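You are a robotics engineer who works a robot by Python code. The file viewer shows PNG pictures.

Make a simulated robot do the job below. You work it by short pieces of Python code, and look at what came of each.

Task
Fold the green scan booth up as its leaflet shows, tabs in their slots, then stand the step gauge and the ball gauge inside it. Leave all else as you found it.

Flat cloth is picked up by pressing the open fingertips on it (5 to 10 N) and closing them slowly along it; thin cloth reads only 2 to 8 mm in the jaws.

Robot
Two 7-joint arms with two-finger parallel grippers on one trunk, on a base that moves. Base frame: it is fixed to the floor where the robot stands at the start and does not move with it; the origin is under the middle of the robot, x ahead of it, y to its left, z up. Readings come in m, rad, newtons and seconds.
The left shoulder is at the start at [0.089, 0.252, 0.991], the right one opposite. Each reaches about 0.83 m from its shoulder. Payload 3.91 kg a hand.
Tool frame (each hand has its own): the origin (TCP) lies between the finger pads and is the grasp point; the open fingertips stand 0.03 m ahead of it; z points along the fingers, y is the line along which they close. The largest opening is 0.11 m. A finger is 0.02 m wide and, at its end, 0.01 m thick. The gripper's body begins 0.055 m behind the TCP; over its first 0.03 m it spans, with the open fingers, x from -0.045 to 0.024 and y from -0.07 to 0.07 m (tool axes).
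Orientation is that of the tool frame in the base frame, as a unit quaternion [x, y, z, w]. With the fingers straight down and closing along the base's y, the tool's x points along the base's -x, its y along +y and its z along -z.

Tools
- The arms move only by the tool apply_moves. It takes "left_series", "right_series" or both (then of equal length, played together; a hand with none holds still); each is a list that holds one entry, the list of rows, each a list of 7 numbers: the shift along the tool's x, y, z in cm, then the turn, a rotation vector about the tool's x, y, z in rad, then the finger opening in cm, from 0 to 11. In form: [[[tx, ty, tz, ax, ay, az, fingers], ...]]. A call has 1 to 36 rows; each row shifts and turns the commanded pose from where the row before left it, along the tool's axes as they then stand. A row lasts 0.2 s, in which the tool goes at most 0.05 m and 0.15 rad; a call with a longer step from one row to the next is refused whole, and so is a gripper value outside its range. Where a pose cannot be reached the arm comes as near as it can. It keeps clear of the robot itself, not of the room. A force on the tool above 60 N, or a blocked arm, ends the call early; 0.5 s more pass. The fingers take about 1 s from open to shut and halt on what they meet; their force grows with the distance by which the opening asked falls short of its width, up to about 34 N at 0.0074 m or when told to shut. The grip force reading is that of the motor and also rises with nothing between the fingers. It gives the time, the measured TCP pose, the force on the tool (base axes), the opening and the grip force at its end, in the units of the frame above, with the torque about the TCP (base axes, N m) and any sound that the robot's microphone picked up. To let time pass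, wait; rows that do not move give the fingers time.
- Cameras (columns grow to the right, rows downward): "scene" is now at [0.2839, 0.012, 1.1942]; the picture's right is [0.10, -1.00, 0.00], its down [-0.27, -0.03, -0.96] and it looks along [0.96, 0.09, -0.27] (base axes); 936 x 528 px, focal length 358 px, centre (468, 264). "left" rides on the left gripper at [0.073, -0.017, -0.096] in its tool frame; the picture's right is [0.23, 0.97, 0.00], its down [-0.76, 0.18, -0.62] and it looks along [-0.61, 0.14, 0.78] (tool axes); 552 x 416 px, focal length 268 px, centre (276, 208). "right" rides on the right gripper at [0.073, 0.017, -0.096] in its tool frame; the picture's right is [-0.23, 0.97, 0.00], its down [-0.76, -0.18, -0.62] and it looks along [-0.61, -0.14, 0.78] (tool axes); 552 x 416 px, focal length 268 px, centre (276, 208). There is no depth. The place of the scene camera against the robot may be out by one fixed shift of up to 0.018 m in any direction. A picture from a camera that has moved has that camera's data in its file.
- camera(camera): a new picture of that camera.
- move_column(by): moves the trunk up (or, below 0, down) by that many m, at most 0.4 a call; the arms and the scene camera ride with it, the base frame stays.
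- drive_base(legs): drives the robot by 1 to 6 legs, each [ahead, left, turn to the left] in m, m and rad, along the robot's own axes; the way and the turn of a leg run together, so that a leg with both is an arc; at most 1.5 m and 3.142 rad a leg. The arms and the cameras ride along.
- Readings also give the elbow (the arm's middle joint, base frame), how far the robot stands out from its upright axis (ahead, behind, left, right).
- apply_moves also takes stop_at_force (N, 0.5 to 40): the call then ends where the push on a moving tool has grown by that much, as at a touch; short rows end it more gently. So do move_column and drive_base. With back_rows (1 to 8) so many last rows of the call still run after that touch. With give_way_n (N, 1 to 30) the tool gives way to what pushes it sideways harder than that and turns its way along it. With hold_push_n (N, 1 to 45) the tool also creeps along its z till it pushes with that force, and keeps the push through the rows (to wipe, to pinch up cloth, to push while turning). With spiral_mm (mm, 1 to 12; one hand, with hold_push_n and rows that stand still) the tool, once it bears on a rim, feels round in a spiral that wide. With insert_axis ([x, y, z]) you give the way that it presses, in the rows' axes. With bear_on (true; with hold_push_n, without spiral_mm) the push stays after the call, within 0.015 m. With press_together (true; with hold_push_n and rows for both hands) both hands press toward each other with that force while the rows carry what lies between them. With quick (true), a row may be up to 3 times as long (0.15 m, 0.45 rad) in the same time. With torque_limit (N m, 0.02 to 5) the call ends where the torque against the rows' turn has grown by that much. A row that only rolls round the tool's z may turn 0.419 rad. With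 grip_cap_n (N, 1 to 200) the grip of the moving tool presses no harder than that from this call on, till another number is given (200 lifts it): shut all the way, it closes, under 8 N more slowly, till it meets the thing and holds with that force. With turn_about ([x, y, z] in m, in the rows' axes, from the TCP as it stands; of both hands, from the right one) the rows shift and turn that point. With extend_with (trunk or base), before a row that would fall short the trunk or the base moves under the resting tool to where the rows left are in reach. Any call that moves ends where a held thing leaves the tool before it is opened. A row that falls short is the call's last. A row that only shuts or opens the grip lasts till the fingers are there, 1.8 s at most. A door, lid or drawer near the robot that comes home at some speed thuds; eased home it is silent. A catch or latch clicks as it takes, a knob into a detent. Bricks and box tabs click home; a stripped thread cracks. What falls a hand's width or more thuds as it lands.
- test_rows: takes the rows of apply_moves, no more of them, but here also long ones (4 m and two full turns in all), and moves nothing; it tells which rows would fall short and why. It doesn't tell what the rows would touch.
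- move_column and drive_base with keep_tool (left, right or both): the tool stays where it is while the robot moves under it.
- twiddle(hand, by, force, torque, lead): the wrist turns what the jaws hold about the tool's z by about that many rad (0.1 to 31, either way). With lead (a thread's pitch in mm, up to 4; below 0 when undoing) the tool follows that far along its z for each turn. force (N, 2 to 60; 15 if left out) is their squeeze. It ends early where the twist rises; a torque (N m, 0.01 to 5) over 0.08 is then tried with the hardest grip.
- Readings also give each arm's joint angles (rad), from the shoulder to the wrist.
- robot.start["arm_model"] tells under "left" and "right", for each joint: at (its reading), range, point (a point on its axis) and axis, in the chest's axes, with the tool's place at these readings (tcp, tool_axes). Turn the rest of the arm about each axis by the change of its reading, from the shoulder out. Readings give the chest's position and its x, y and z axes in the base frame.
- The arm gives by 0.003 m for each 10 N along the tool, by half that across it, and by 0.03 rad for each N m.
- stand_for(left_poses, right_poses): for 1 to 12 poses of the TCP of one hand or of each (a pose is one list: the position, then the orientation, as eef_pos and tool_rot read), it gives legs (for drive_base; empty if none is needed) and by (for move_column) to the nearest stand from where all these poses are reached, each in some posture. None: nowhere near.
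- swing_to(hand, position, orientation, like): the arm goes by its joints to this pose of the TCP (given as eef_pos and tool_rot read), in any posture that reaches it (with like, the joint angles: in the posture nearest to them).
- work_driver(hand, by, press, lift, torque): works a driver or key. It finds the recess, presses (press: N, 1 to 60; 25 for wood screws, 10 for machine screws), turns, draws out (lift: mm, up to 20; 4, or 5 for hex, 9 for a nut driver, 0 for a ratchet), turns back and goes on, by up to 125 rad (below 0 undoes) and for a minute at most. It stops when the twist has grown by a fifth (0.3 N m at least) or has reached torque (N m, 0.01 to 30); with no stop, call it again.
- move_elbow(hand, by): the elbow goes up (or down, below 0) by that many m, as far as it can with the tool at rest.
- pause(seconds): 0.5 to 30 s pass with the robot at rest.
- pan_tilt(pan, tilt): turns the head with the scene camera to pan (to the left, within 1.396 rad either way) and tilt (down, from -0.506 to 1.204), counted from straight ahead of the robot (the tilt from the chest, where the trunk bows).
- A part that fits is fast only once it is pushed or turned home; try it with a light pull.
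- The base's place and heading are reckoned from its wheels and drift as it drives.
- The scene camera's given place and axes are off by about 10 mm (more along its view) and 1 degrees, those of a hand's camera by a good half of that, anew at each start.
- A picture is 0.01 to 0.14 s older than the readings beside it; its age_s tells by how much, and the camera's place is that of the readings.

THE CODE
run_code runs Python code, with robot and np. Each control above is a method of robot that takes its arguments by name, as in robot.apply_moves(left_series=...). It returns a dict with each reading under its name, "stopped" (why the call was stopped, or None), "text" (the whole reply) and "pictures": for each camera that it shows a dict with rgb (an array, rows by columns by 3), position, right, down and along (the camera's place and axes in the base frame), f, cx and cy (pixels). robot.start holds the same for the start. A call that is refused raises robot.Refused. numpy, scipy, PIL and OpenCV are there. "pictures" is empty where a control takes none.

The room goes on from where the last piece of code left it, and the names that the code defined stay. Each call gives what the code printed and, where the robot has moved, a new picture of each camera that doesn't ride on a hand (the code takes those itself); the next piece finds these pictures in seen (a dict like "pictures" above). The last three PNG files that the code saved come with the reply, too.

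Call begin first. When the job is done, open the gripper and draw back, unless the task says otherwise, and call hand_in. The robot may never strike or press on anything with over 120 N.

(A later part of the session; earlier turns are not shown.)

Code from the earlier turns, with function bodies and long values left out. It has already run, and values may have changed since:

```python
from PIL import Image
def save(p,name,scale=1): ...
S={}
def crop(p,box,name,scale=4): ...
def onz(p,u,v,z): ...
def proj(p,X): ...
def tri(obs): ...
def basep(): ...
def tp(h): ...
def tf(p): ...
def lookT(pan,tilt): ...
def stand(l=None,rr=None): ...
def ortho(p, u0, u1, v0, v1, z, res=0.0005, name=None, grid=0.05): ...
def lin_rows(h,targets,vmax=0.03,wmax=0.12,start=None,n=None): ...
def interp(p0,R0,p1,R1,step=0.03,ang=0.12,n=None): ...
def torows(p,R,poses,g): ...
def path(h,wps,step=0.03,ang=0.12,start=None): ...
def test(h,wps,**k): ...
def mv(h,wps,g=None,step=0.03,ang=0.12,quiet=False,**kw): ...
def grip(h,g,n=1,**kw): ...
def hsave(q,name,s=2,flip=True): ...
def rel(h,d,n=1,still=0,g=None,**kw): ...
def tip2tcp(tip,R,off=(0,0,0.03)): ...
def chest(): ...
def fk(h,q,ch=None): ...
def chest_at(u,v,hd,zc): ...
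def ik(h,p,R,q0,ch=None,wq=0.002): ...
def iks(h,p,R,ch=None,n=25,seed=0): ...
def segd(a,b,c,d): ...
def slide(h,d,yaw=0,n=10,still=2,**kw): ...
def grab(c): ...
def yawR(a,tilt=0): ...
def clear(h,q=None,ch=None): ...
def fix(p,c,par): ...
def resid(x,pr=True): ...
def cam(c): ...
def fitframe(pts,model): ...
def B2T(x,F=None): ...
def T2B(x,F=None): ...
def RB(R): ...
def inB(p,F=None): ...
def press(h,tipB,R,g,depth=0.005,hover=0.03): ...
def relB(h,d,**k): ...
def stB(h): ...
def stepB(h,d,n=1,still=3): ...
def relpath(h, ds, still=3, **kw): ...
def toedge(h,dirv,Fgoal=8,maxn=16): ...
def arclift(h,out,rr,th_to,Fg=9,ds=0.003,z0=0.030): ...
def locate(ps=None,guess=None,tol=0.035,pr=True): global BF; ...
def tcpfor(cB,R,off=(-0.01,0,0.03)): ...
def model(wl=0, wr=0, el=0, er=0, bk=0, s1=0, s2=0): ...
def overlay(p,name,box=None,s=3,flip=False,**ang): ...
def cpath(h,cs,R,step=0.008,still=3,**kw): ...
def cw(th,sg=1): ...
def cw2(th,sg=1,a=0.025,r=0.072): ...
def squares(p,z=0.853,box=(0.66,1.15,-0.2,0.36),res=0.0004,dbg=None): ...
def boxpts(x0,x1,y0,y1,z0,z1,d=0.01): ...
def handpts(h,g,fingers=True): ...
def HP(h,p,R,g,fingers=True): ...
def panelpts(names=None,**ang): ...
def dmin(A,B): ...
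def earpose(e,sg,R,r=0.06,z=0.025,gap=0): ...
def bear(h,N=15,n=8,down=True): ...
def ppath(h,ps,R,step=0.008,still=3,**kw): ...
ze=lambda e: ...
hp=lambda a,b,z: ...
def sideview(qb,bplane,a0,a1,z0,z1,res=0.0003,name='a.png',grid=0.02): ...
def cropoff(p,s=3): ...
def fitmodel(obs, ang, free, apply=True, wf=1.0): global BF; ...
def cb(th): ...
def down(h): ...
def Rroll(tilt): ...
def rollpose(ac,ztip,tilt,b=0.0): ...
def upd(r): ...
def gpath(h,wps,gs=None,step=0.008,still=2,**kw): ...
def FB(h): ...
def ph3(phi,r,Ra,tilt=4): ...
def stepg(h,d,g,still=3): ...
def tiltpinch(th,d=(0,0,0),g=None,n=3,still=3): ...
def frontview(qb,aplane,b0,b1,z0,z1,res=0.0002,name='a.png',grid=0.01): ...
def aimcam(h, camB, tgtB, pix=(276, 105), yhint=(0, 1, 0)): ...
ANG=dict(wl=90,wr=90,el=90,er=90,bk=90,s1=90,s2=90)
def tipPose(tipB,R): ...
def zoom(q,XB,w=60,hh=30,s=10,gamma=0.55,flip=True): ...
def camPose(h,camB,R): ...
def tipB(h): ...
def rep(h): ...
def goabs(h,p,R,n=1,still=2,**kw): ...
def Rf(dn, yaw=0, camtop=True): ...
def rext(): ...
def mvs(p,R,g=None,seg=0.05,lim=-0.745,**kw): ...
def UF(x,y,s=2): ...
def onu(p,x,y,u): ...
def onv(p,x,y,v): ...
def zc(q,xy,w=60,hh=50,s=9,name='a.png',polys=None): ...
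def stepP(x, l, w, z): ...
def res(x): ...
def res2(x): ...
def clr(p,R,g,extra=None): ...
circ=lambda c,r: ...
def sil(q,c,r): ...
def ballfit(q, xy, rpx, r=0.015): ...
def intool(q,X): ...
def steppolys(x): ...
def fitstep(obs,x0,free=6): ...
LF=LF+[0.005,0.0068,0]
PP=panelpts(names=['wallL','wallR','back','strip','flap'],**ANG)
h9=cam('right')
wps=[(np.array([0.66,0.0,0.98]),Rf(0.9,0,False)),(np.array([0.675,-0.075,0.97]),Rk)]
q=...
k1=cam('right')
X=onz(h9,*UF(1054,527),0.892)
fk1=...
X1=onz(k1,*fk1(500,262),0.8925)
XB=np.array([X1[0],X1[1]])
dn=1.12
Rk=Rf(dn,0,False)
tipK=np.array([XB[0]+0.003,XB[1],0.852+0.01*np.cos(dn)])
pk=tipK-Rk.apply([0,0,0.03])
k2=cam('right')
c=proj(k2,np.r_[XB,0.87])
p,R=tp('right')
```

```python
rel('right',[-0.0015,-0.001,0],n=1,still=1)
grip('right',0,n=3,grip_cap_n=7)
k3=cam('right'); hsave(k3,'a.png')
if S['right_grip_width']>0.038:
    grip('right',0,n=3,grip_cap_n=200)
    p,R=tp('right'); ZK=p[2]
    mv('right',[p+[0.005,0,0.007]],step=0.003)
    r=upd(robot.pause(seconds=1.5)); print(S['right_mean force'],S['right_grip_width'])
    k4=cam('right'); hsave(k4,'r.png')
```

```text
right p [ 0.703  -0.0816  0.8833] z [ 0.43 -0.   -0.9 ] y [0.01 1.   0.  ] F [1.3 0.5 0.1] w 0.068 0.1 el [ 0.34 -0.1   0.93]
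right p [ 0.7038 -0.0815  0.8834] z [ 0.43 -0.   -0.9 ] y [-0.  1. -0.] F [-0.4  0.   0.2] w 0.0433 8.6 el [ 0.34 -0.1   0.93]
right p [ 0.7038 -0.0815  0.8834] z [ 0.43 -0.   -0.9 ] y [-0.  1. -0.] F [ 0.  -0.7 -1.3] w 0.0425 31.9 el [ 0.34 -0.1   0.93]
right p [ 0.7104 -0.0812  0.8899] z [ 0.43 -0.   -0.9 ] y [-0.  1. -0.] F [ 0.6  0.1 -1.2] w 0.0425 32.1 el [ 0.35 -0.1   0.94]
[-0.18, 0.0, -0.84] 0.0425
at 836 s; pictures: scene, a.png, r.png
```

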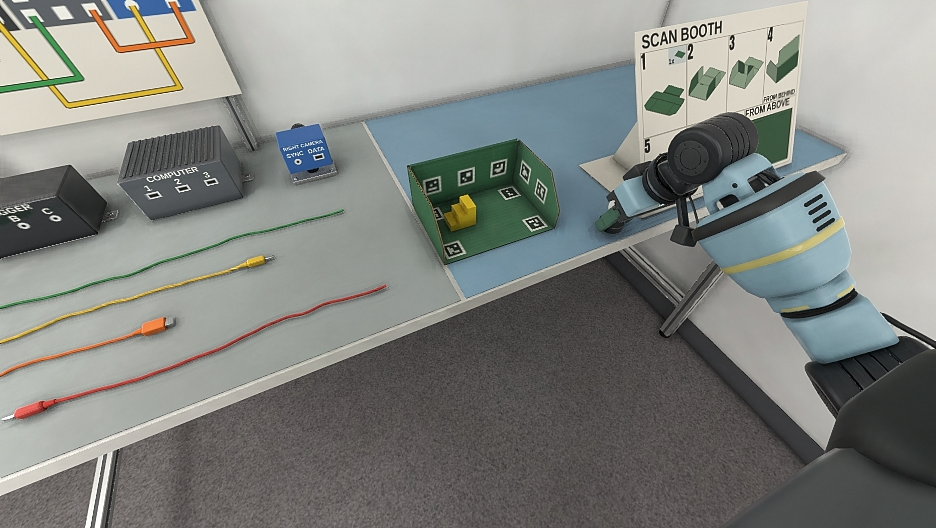

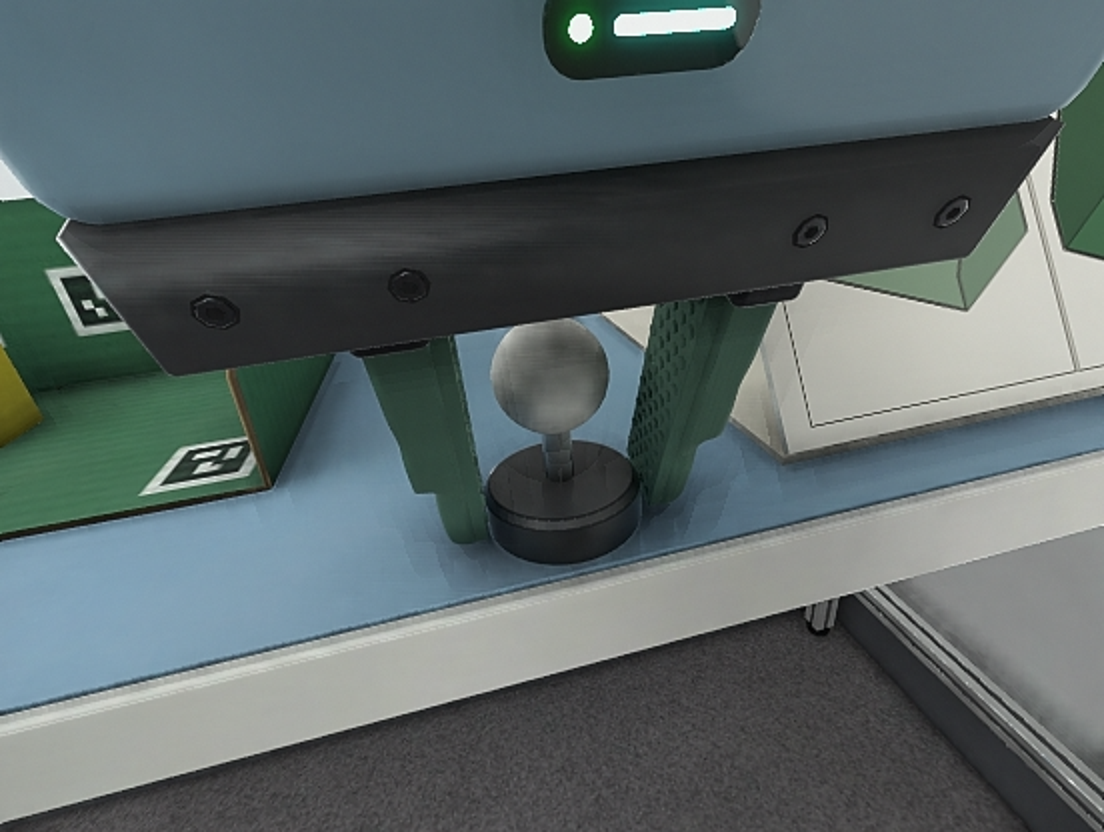

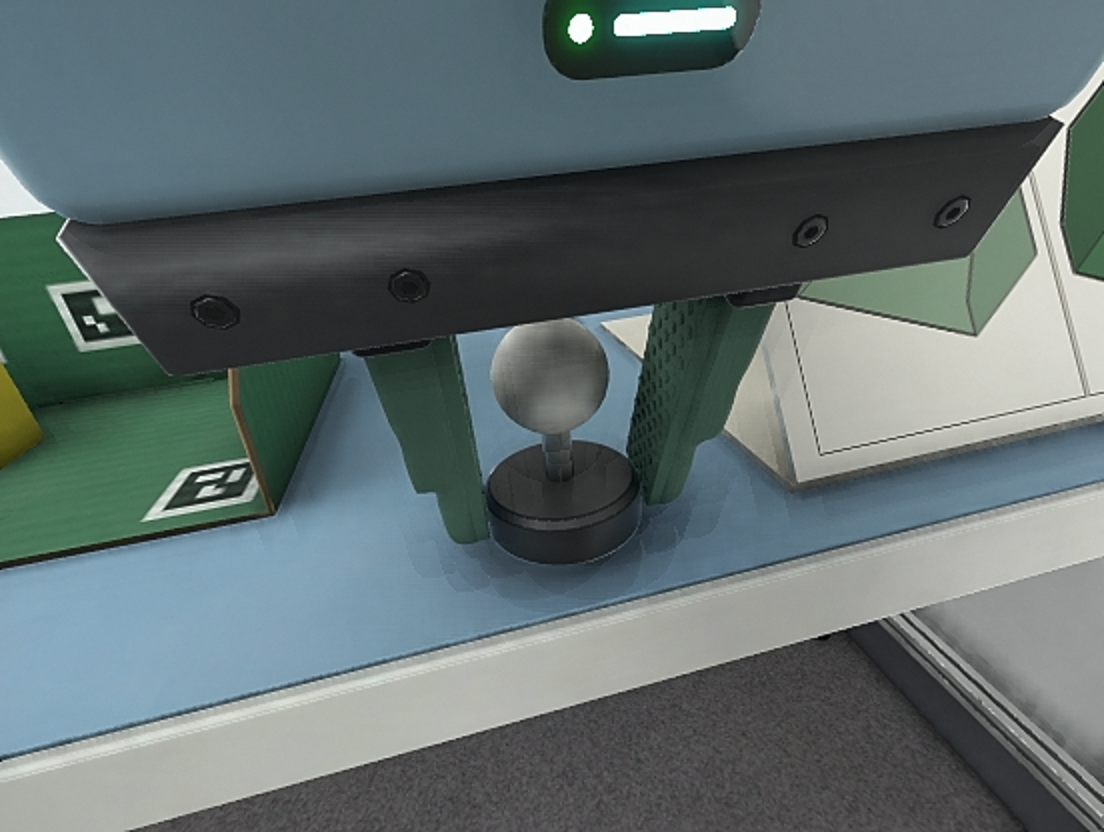

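```python
pK=B2T([-0.004,-0.034,0]); pK[2]=ZK+0.003
wps=[(np.array([0.711,0.0,ZK+0.008]),Rk),(np.array([0.711,pK[1]-0.01,ZK+0.009]),Rk),(np.array([0.73,pK[1],ZK+0.011]),Rk)]
print([dmin(PP,HP('right',p,R,4.3)) for p,R in wps+[(pK,Rk)]]); test('right',wps+[(pK,Rk)])
r=mv('right',wps,step=0.012)
print(S['right_joint angles'])
k5=cam('right'); overlay(k5,'r.png',s=2,flip=True,**ANG)
```

```text
[0.0293, 0.0433, 0.0439, 0.0075]
every row is in reach
right p [0.7273 0.0836 0.8955] z [ 0.43  0.01 -0.9 ] y [-0.    1.    0.01] F [-0.4 -0.6 -0.9] w 0.0425 32.1 el [ 0.41 -0.03  0.91]
[0.906, 0.571, -0.234, 1.943, 0.564, -1.773, 0.424]
at 840 s; pictures: scene, r.png
```

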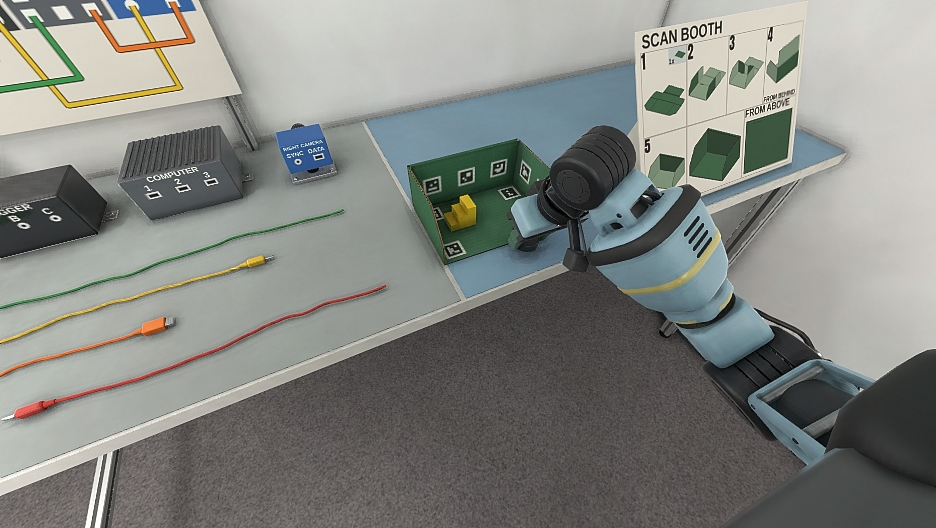

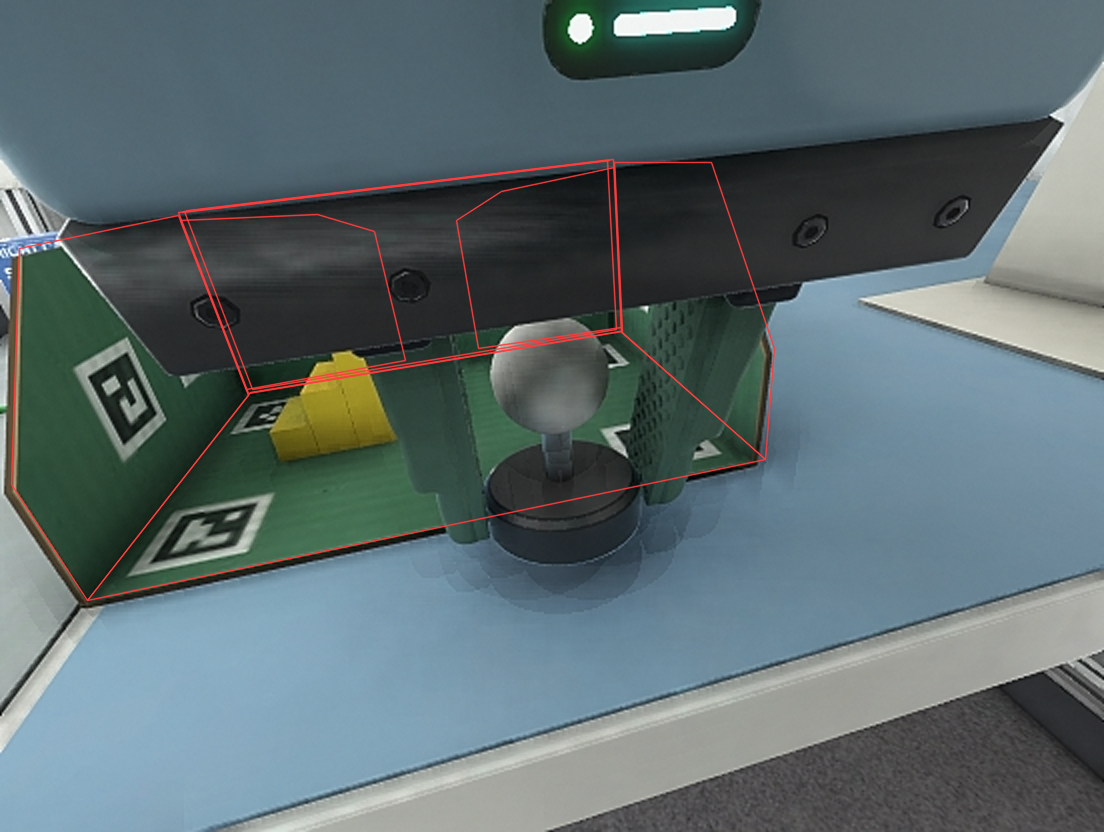

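```python
r=mv('right',[(pK+[0,0,0.007],Rk)],step=0.005,stop_at_force=3)
if not r['stopped']:
    r=mv('right',[(pK+[0,0,-0.004],Rk)],step=0.001,stop_at_force=2.5)
r=upd(robot.pause(seconds=0.6)); print(S['right_mean force'],pK,S['right_grip_width'])
k6=cam('right'); hsave(k6,'r.png')
```

```text
right p [0.8318 0.0809 0.8947] z [ 0.44 -0.   -0.9 ] y [-0.  1. -0.] F [ 0.2  0.2 -0.7] w 0.0425 32.7 el [0.47 0.01 0.95]
STOPPED: stopped in row 12 (right hand): the force on the tool changed by as much as was asked; the commanded pose now lies on the row's line, as far along as the tool got
right p [0.8301 0.0808 0.8856] z [ 0.44 -0.   -0.9 ] y [ 0.  1. -0.] F [ 0.4 -0.1 -0.1] w 0.0425 32.7 el [0.47 0.01 0.94]
[0.12, 0.09, 0.22] [0.82994213 0.08241703 0.8864    ] 0.0425
at 848 s; pictures: scene, r.png
```

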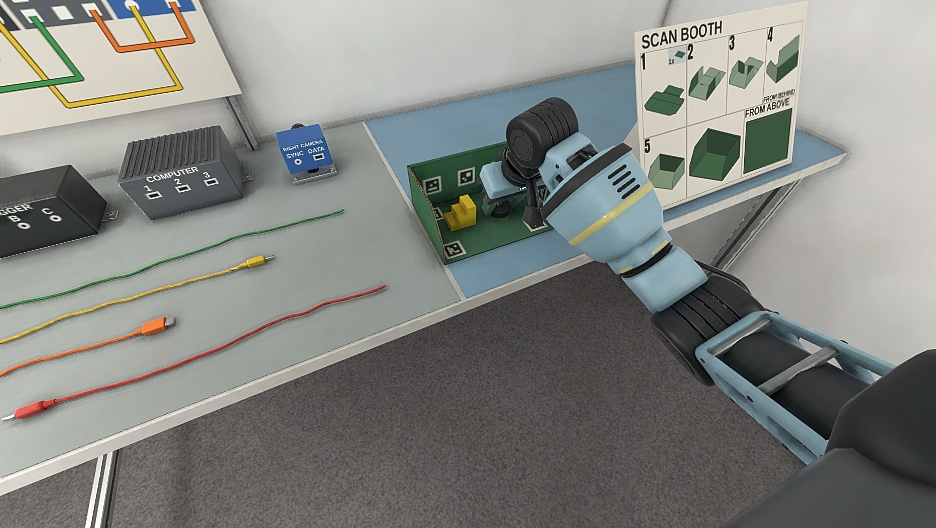

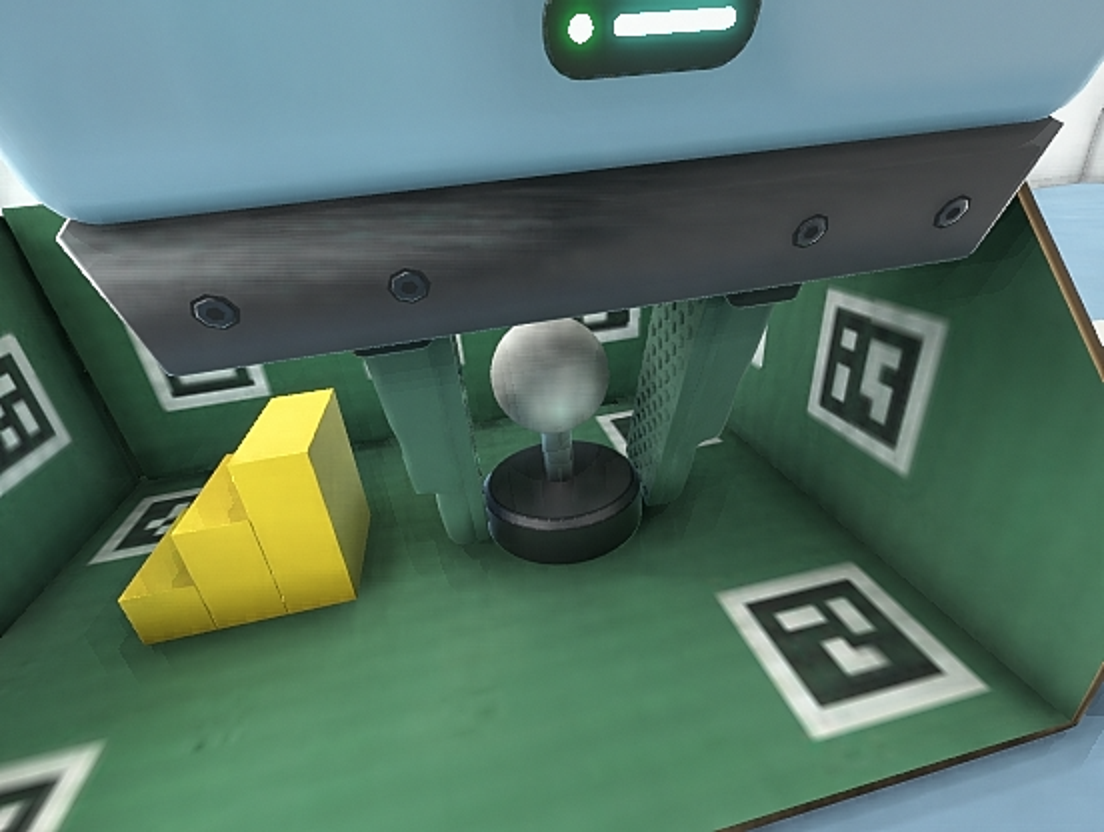

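```python
grip('right',5.6,n=2)
p,R=tp('right')
mv('right',[p+[-0.004,0.001,0.01],p+[-0.025,0.003,0.05],p+[-0.06,0.01,0.085]],step=0.008,stop_at_force=4)
mv('right',[(np.array([0.72,0.11,0.99]),Rf(1.0,0,False))],g=10.5,step=0.015)
k7=cam('right'); hsave(k7,'r.png')
```

```text
right p [0.8301 0.0808 0.8856] z [ 0.44 -0.   -0.9 ] y [ 0.  1. -0.] F [-0.1  0.3  0.2] w 0.0565 0.1 el [0.47 0.01 0.94]
right p [0.7709 0.0912 0.9715] z [ 0.44 -0.   -0.9 ] y [-0.  1. -0.] F [ 0.3 -0.2 -1.3] w 0.0565 0.0 el [ 0.47 -0.01  0.95]
right p [0.7214 0.1098 0.9892] z [ 0.54 -0.   -0.84] y [ 0.  1. -0.] F [-0.1 -0.7 -0.6] w 0.1056 0.1 el [ 0.44 -0.07  0.98]
at 854 s; pictures: scene, r.png
```

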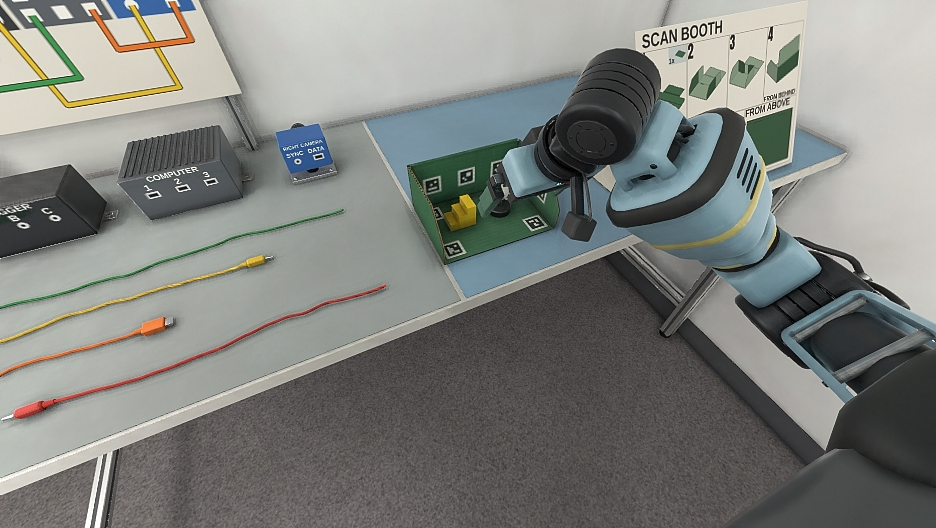

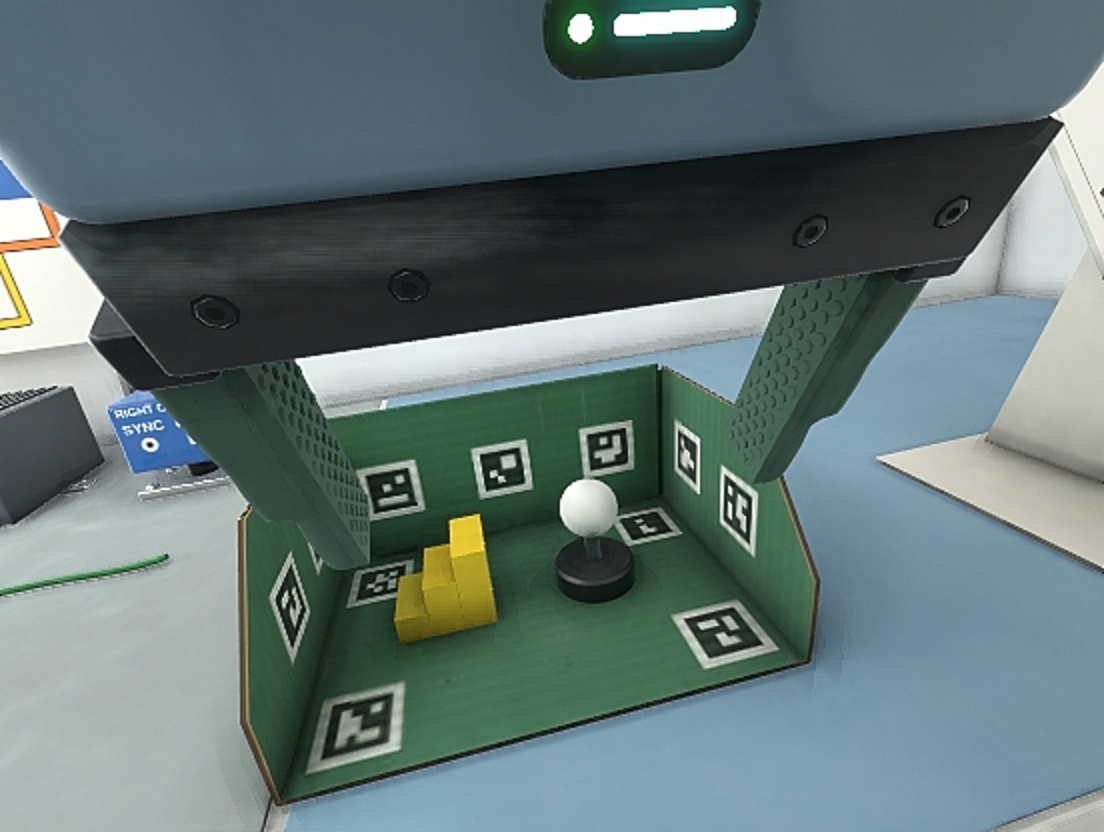

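```python
Rt=RB(Rf(1.3,0,False)); pt=tipPose([0.085,-0.012,0.125],Rt)
q,e=ik('right',*pt,np.array(S['right_joint angles'])); print(np.round(q,2),e,clear('right',q),dmin(PP,HP('right',*pt,10.5)))
r=test('right',[pt])
if 'every row is in reach' in r['text']:
    mvs(np.array([0.80,0.105,1.02]),Rf(1.1,0,False),lim=-1); print(clear('right'))
    mvs(*pt,lim=-1); print(clear('right'))
    k8=cam('right'); hsave(k8,'r.png')
    Image.fromarray(np.vstack([zoom(k8,[0.076,0.058,0.004],45,18,14),zoom(k8,[0.076,-0.058,0.004],45,18,14)])).save('a.png')
```

```text
[ 1.78  0.32 -0.63  0.77  0.69 -1.67  0.19] 9.914099712950713e-05 ({'up': 0.327, 'fore': 0.264, 'hand': 0.26, 'cam': 0.277}, 'el', [0.57, 0.06, 1.1], 'wr', [0.86, 0.1, 1.19]) 0.0243
every row is in reach
right p [0.8012 0.1055 1.021 ] z [ 0.45  0.   -0.89] y [-0.  1. -0.] F [0.7 0.5 0.3] w 0.1056 0.0 el [ 0.5  -0.03  1.01]
ext -0.124 q [1.429, 0.613, -0.531, 1.688, 0.768, -1.833, 0.539]
({'up': 0.287, 'fore': 0.284, 'hand': 0.262, 'cam': 0.306}, 'el', [0.5, -0.03, 1.02], 'wr', [0.71, 0.11, 1.19])
right p [0.9108 0.1053 1.0041] z [ 0.27 -0.   -0.96] y [-0.  1. -0.] F [-0.2  0.7  0.5] w 0.1056 0.1 el [0.57 0.06 1.1 ]
ext -0.027 q [1.784, 0.325, -0.656, 0.78, 0.712, -1.672, 0.208]
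({'up': 0.326, 'fore': 0.265, 'hand': 0.261, 'cam': 0.279}, 'el', [0.57, 0.06, 1.1], 'wr', [0.86, 0.11, 1.19])
at 859 s; pictures: scene, r.png, a.png
```

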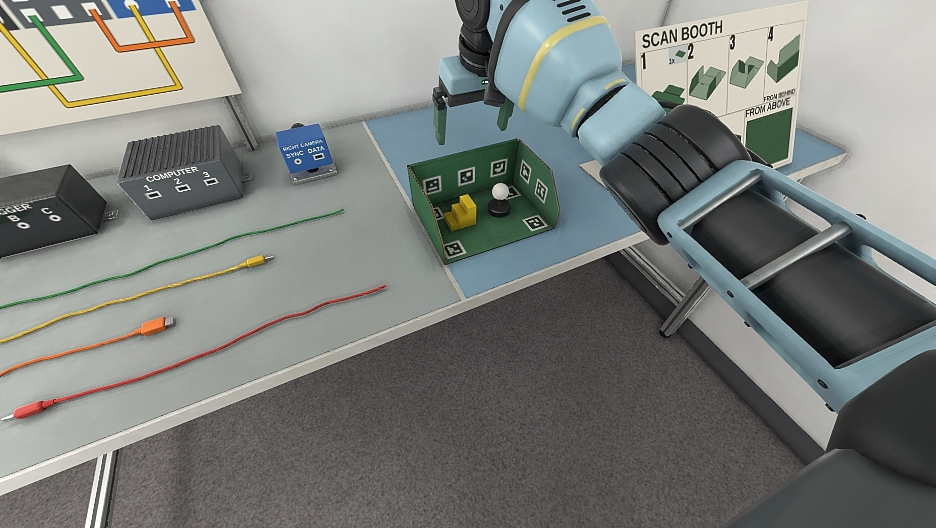

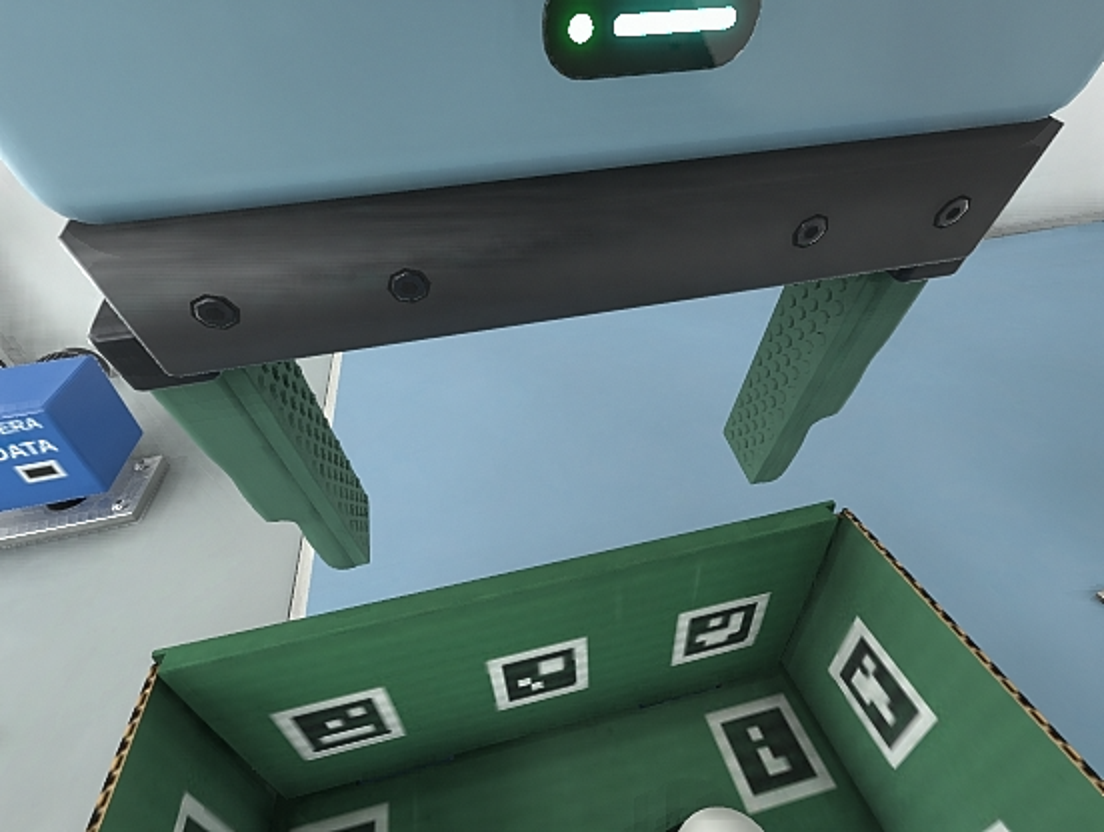

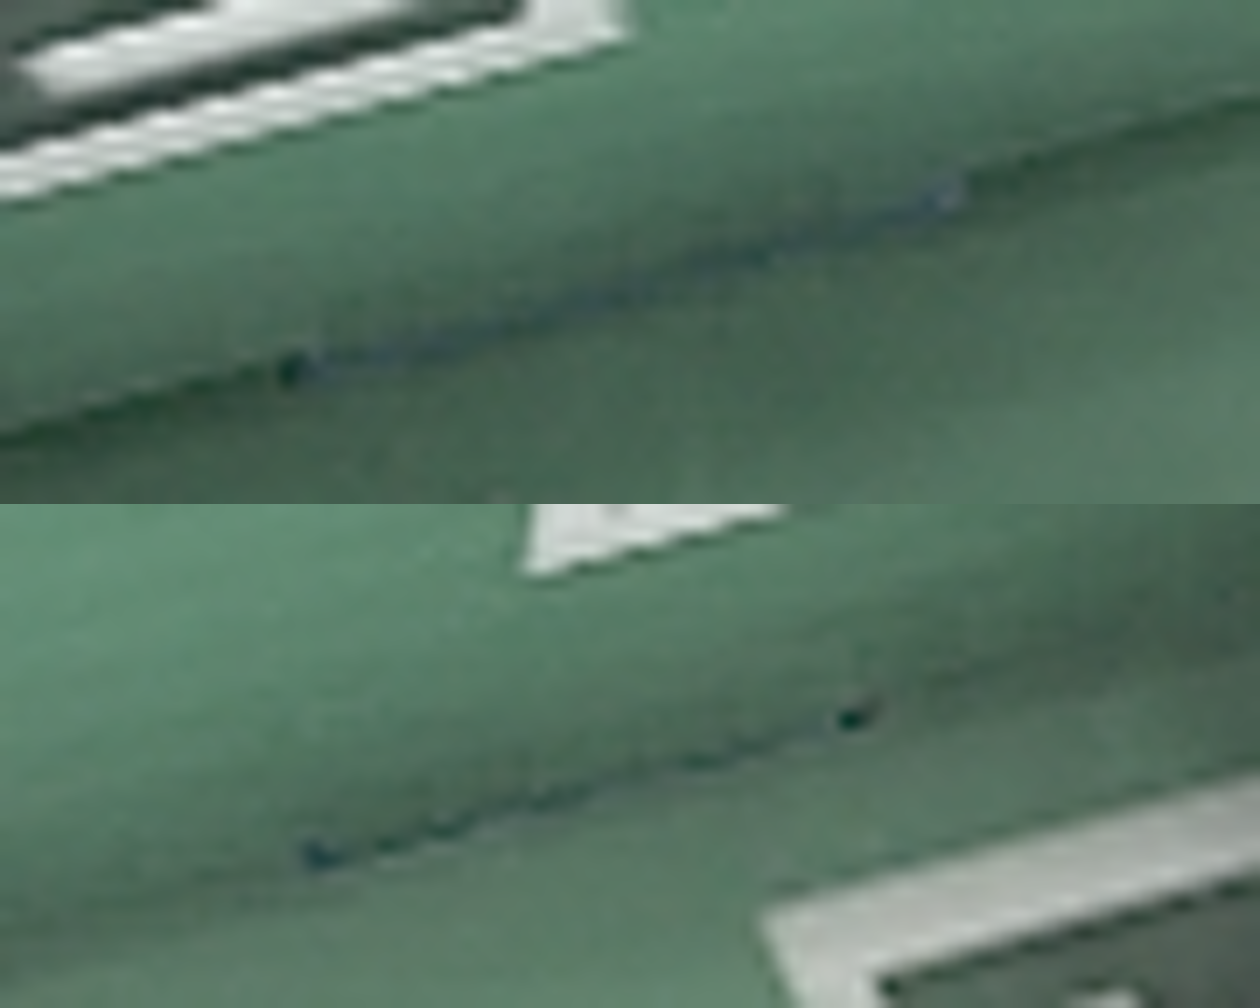

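```python
mvs(np.array([0.80,0.105,1.03]),Rf(1.1,0,False),lim=-1)
mvs(np.array([0.66,0.03,1.0]),Rf(0.8,0,False),g=11,lim=-1)
grip('left',11,n=2)
r=upd(robot.drive_base(legs=[[-0.12,0,0]])); print(r['stopped'],basep())
mvs(np.array([0.50,-0.14,0.93]),Rf(0.7,-0.2,False),lim=-1)
upd(robot.pause(seconds=3))
qZ=lookT(-0.35,0.65); save(qZ,'s.png')
c=proj(qZ,B2T([0,0,0.04])); crop(qZ,(int(c[0]-110),int(c[1]-80),int(c[0]+110),int(c[1]+80)),'a.png',5)
```

```text
right p [0.7984 0.1057 1.029 ] z [ 0.45 -0.   -0.89] y [0. 1. 0.] F [0.1 0.2 0.8] w 0.1056 0.1 el [ 0.5  -0.03  1.02]
ext -0.126 q [1.447, 0.621, -0.531, 1.696, 0.782, -1.85, 0.546]
right p [0.661  0.0294 1.0001] z [ 0.7  -0.   -0.71] y [ 0.  1. -0.] F [-0.3  0.2  0.9] w 0.1099 0.1 el [ 0.32 -0.15  1.  ]
ext -0.239 q [0.644, 1.075, -0.024, 2.356, 0.799, -1.471, 0.71]
left p [0.5851 0.6626 1.0906] z [ 0.08 -0.41 -0.91] y [0.98 0.18 0.  ] F [ 0.  -0.5  0.5] w 0.1096 0.1 el [0.36 0.95 1.19]
None [0.06054869 0.3870586  0.031     ]
right p [ 0.5005 -0.1396  0.9301] z [ 0.75 -0.15 -0.64] y [0.2  0.98 0.  ] F [-1.4  0.2  0.2] w 0.1099 0.1 el [ 0.06 -0.13  0.96]
ext -0.224 q [-0.012, 0.85, 0.628, 2.162, 0.766, -1.114, 0.347]
at 878 s; pictures: scene, s.png, a.png
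```

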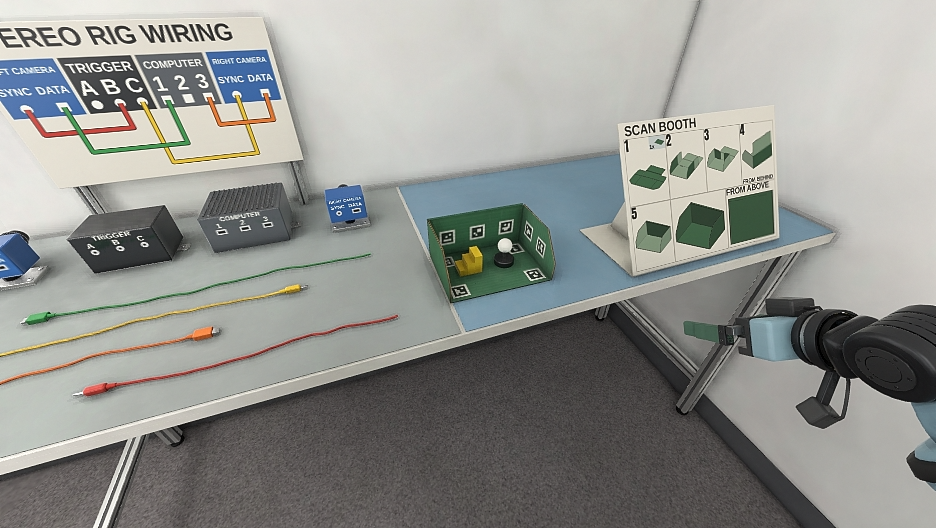

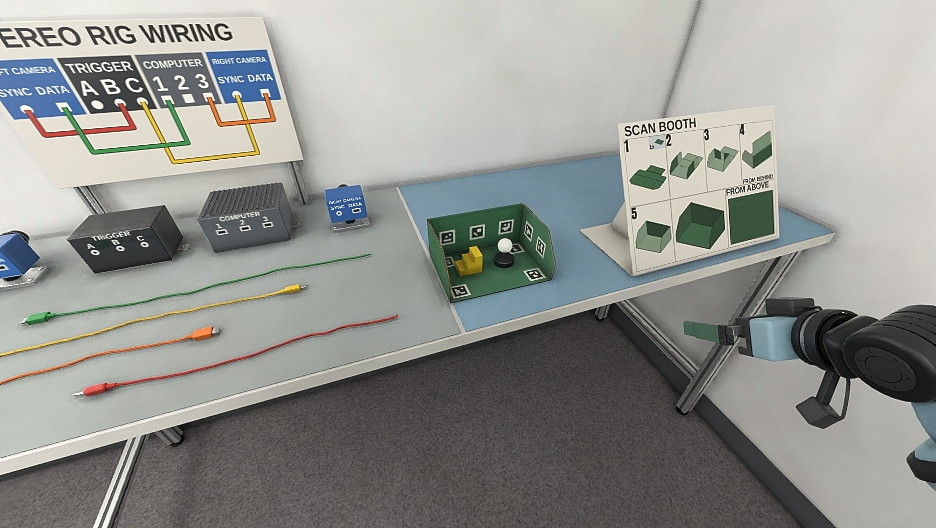

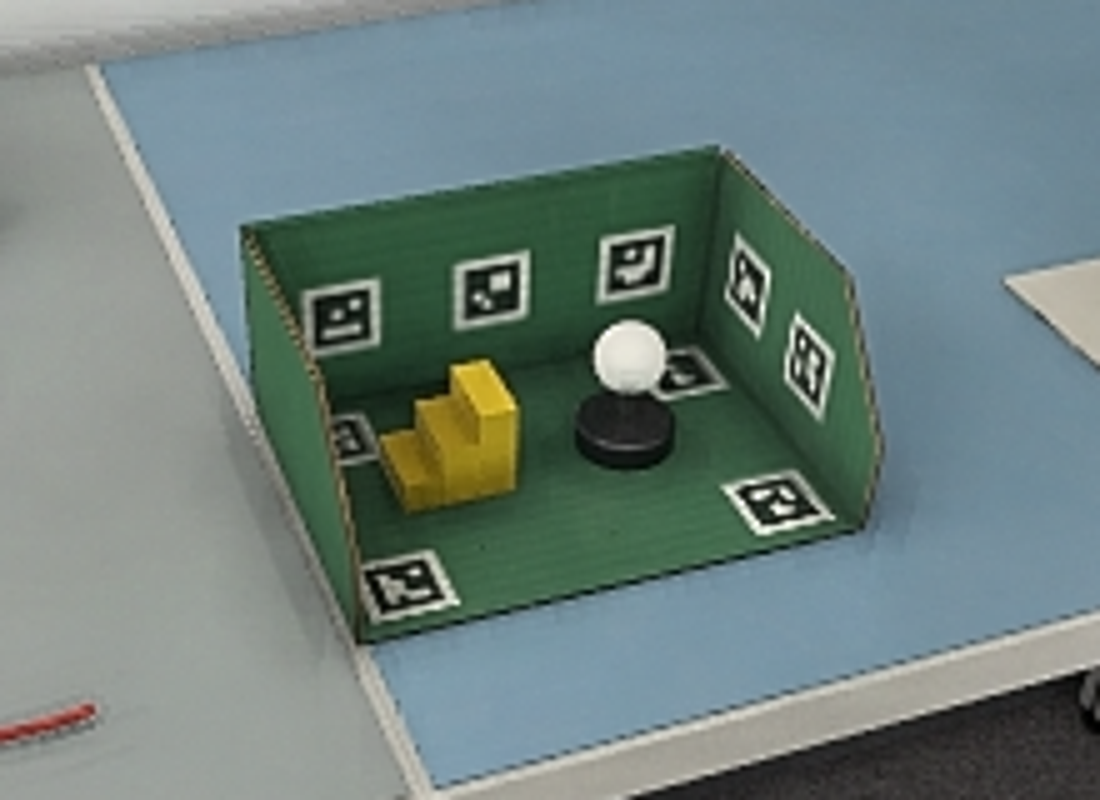

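Request:
hand_in()

```text
Handed in.
```

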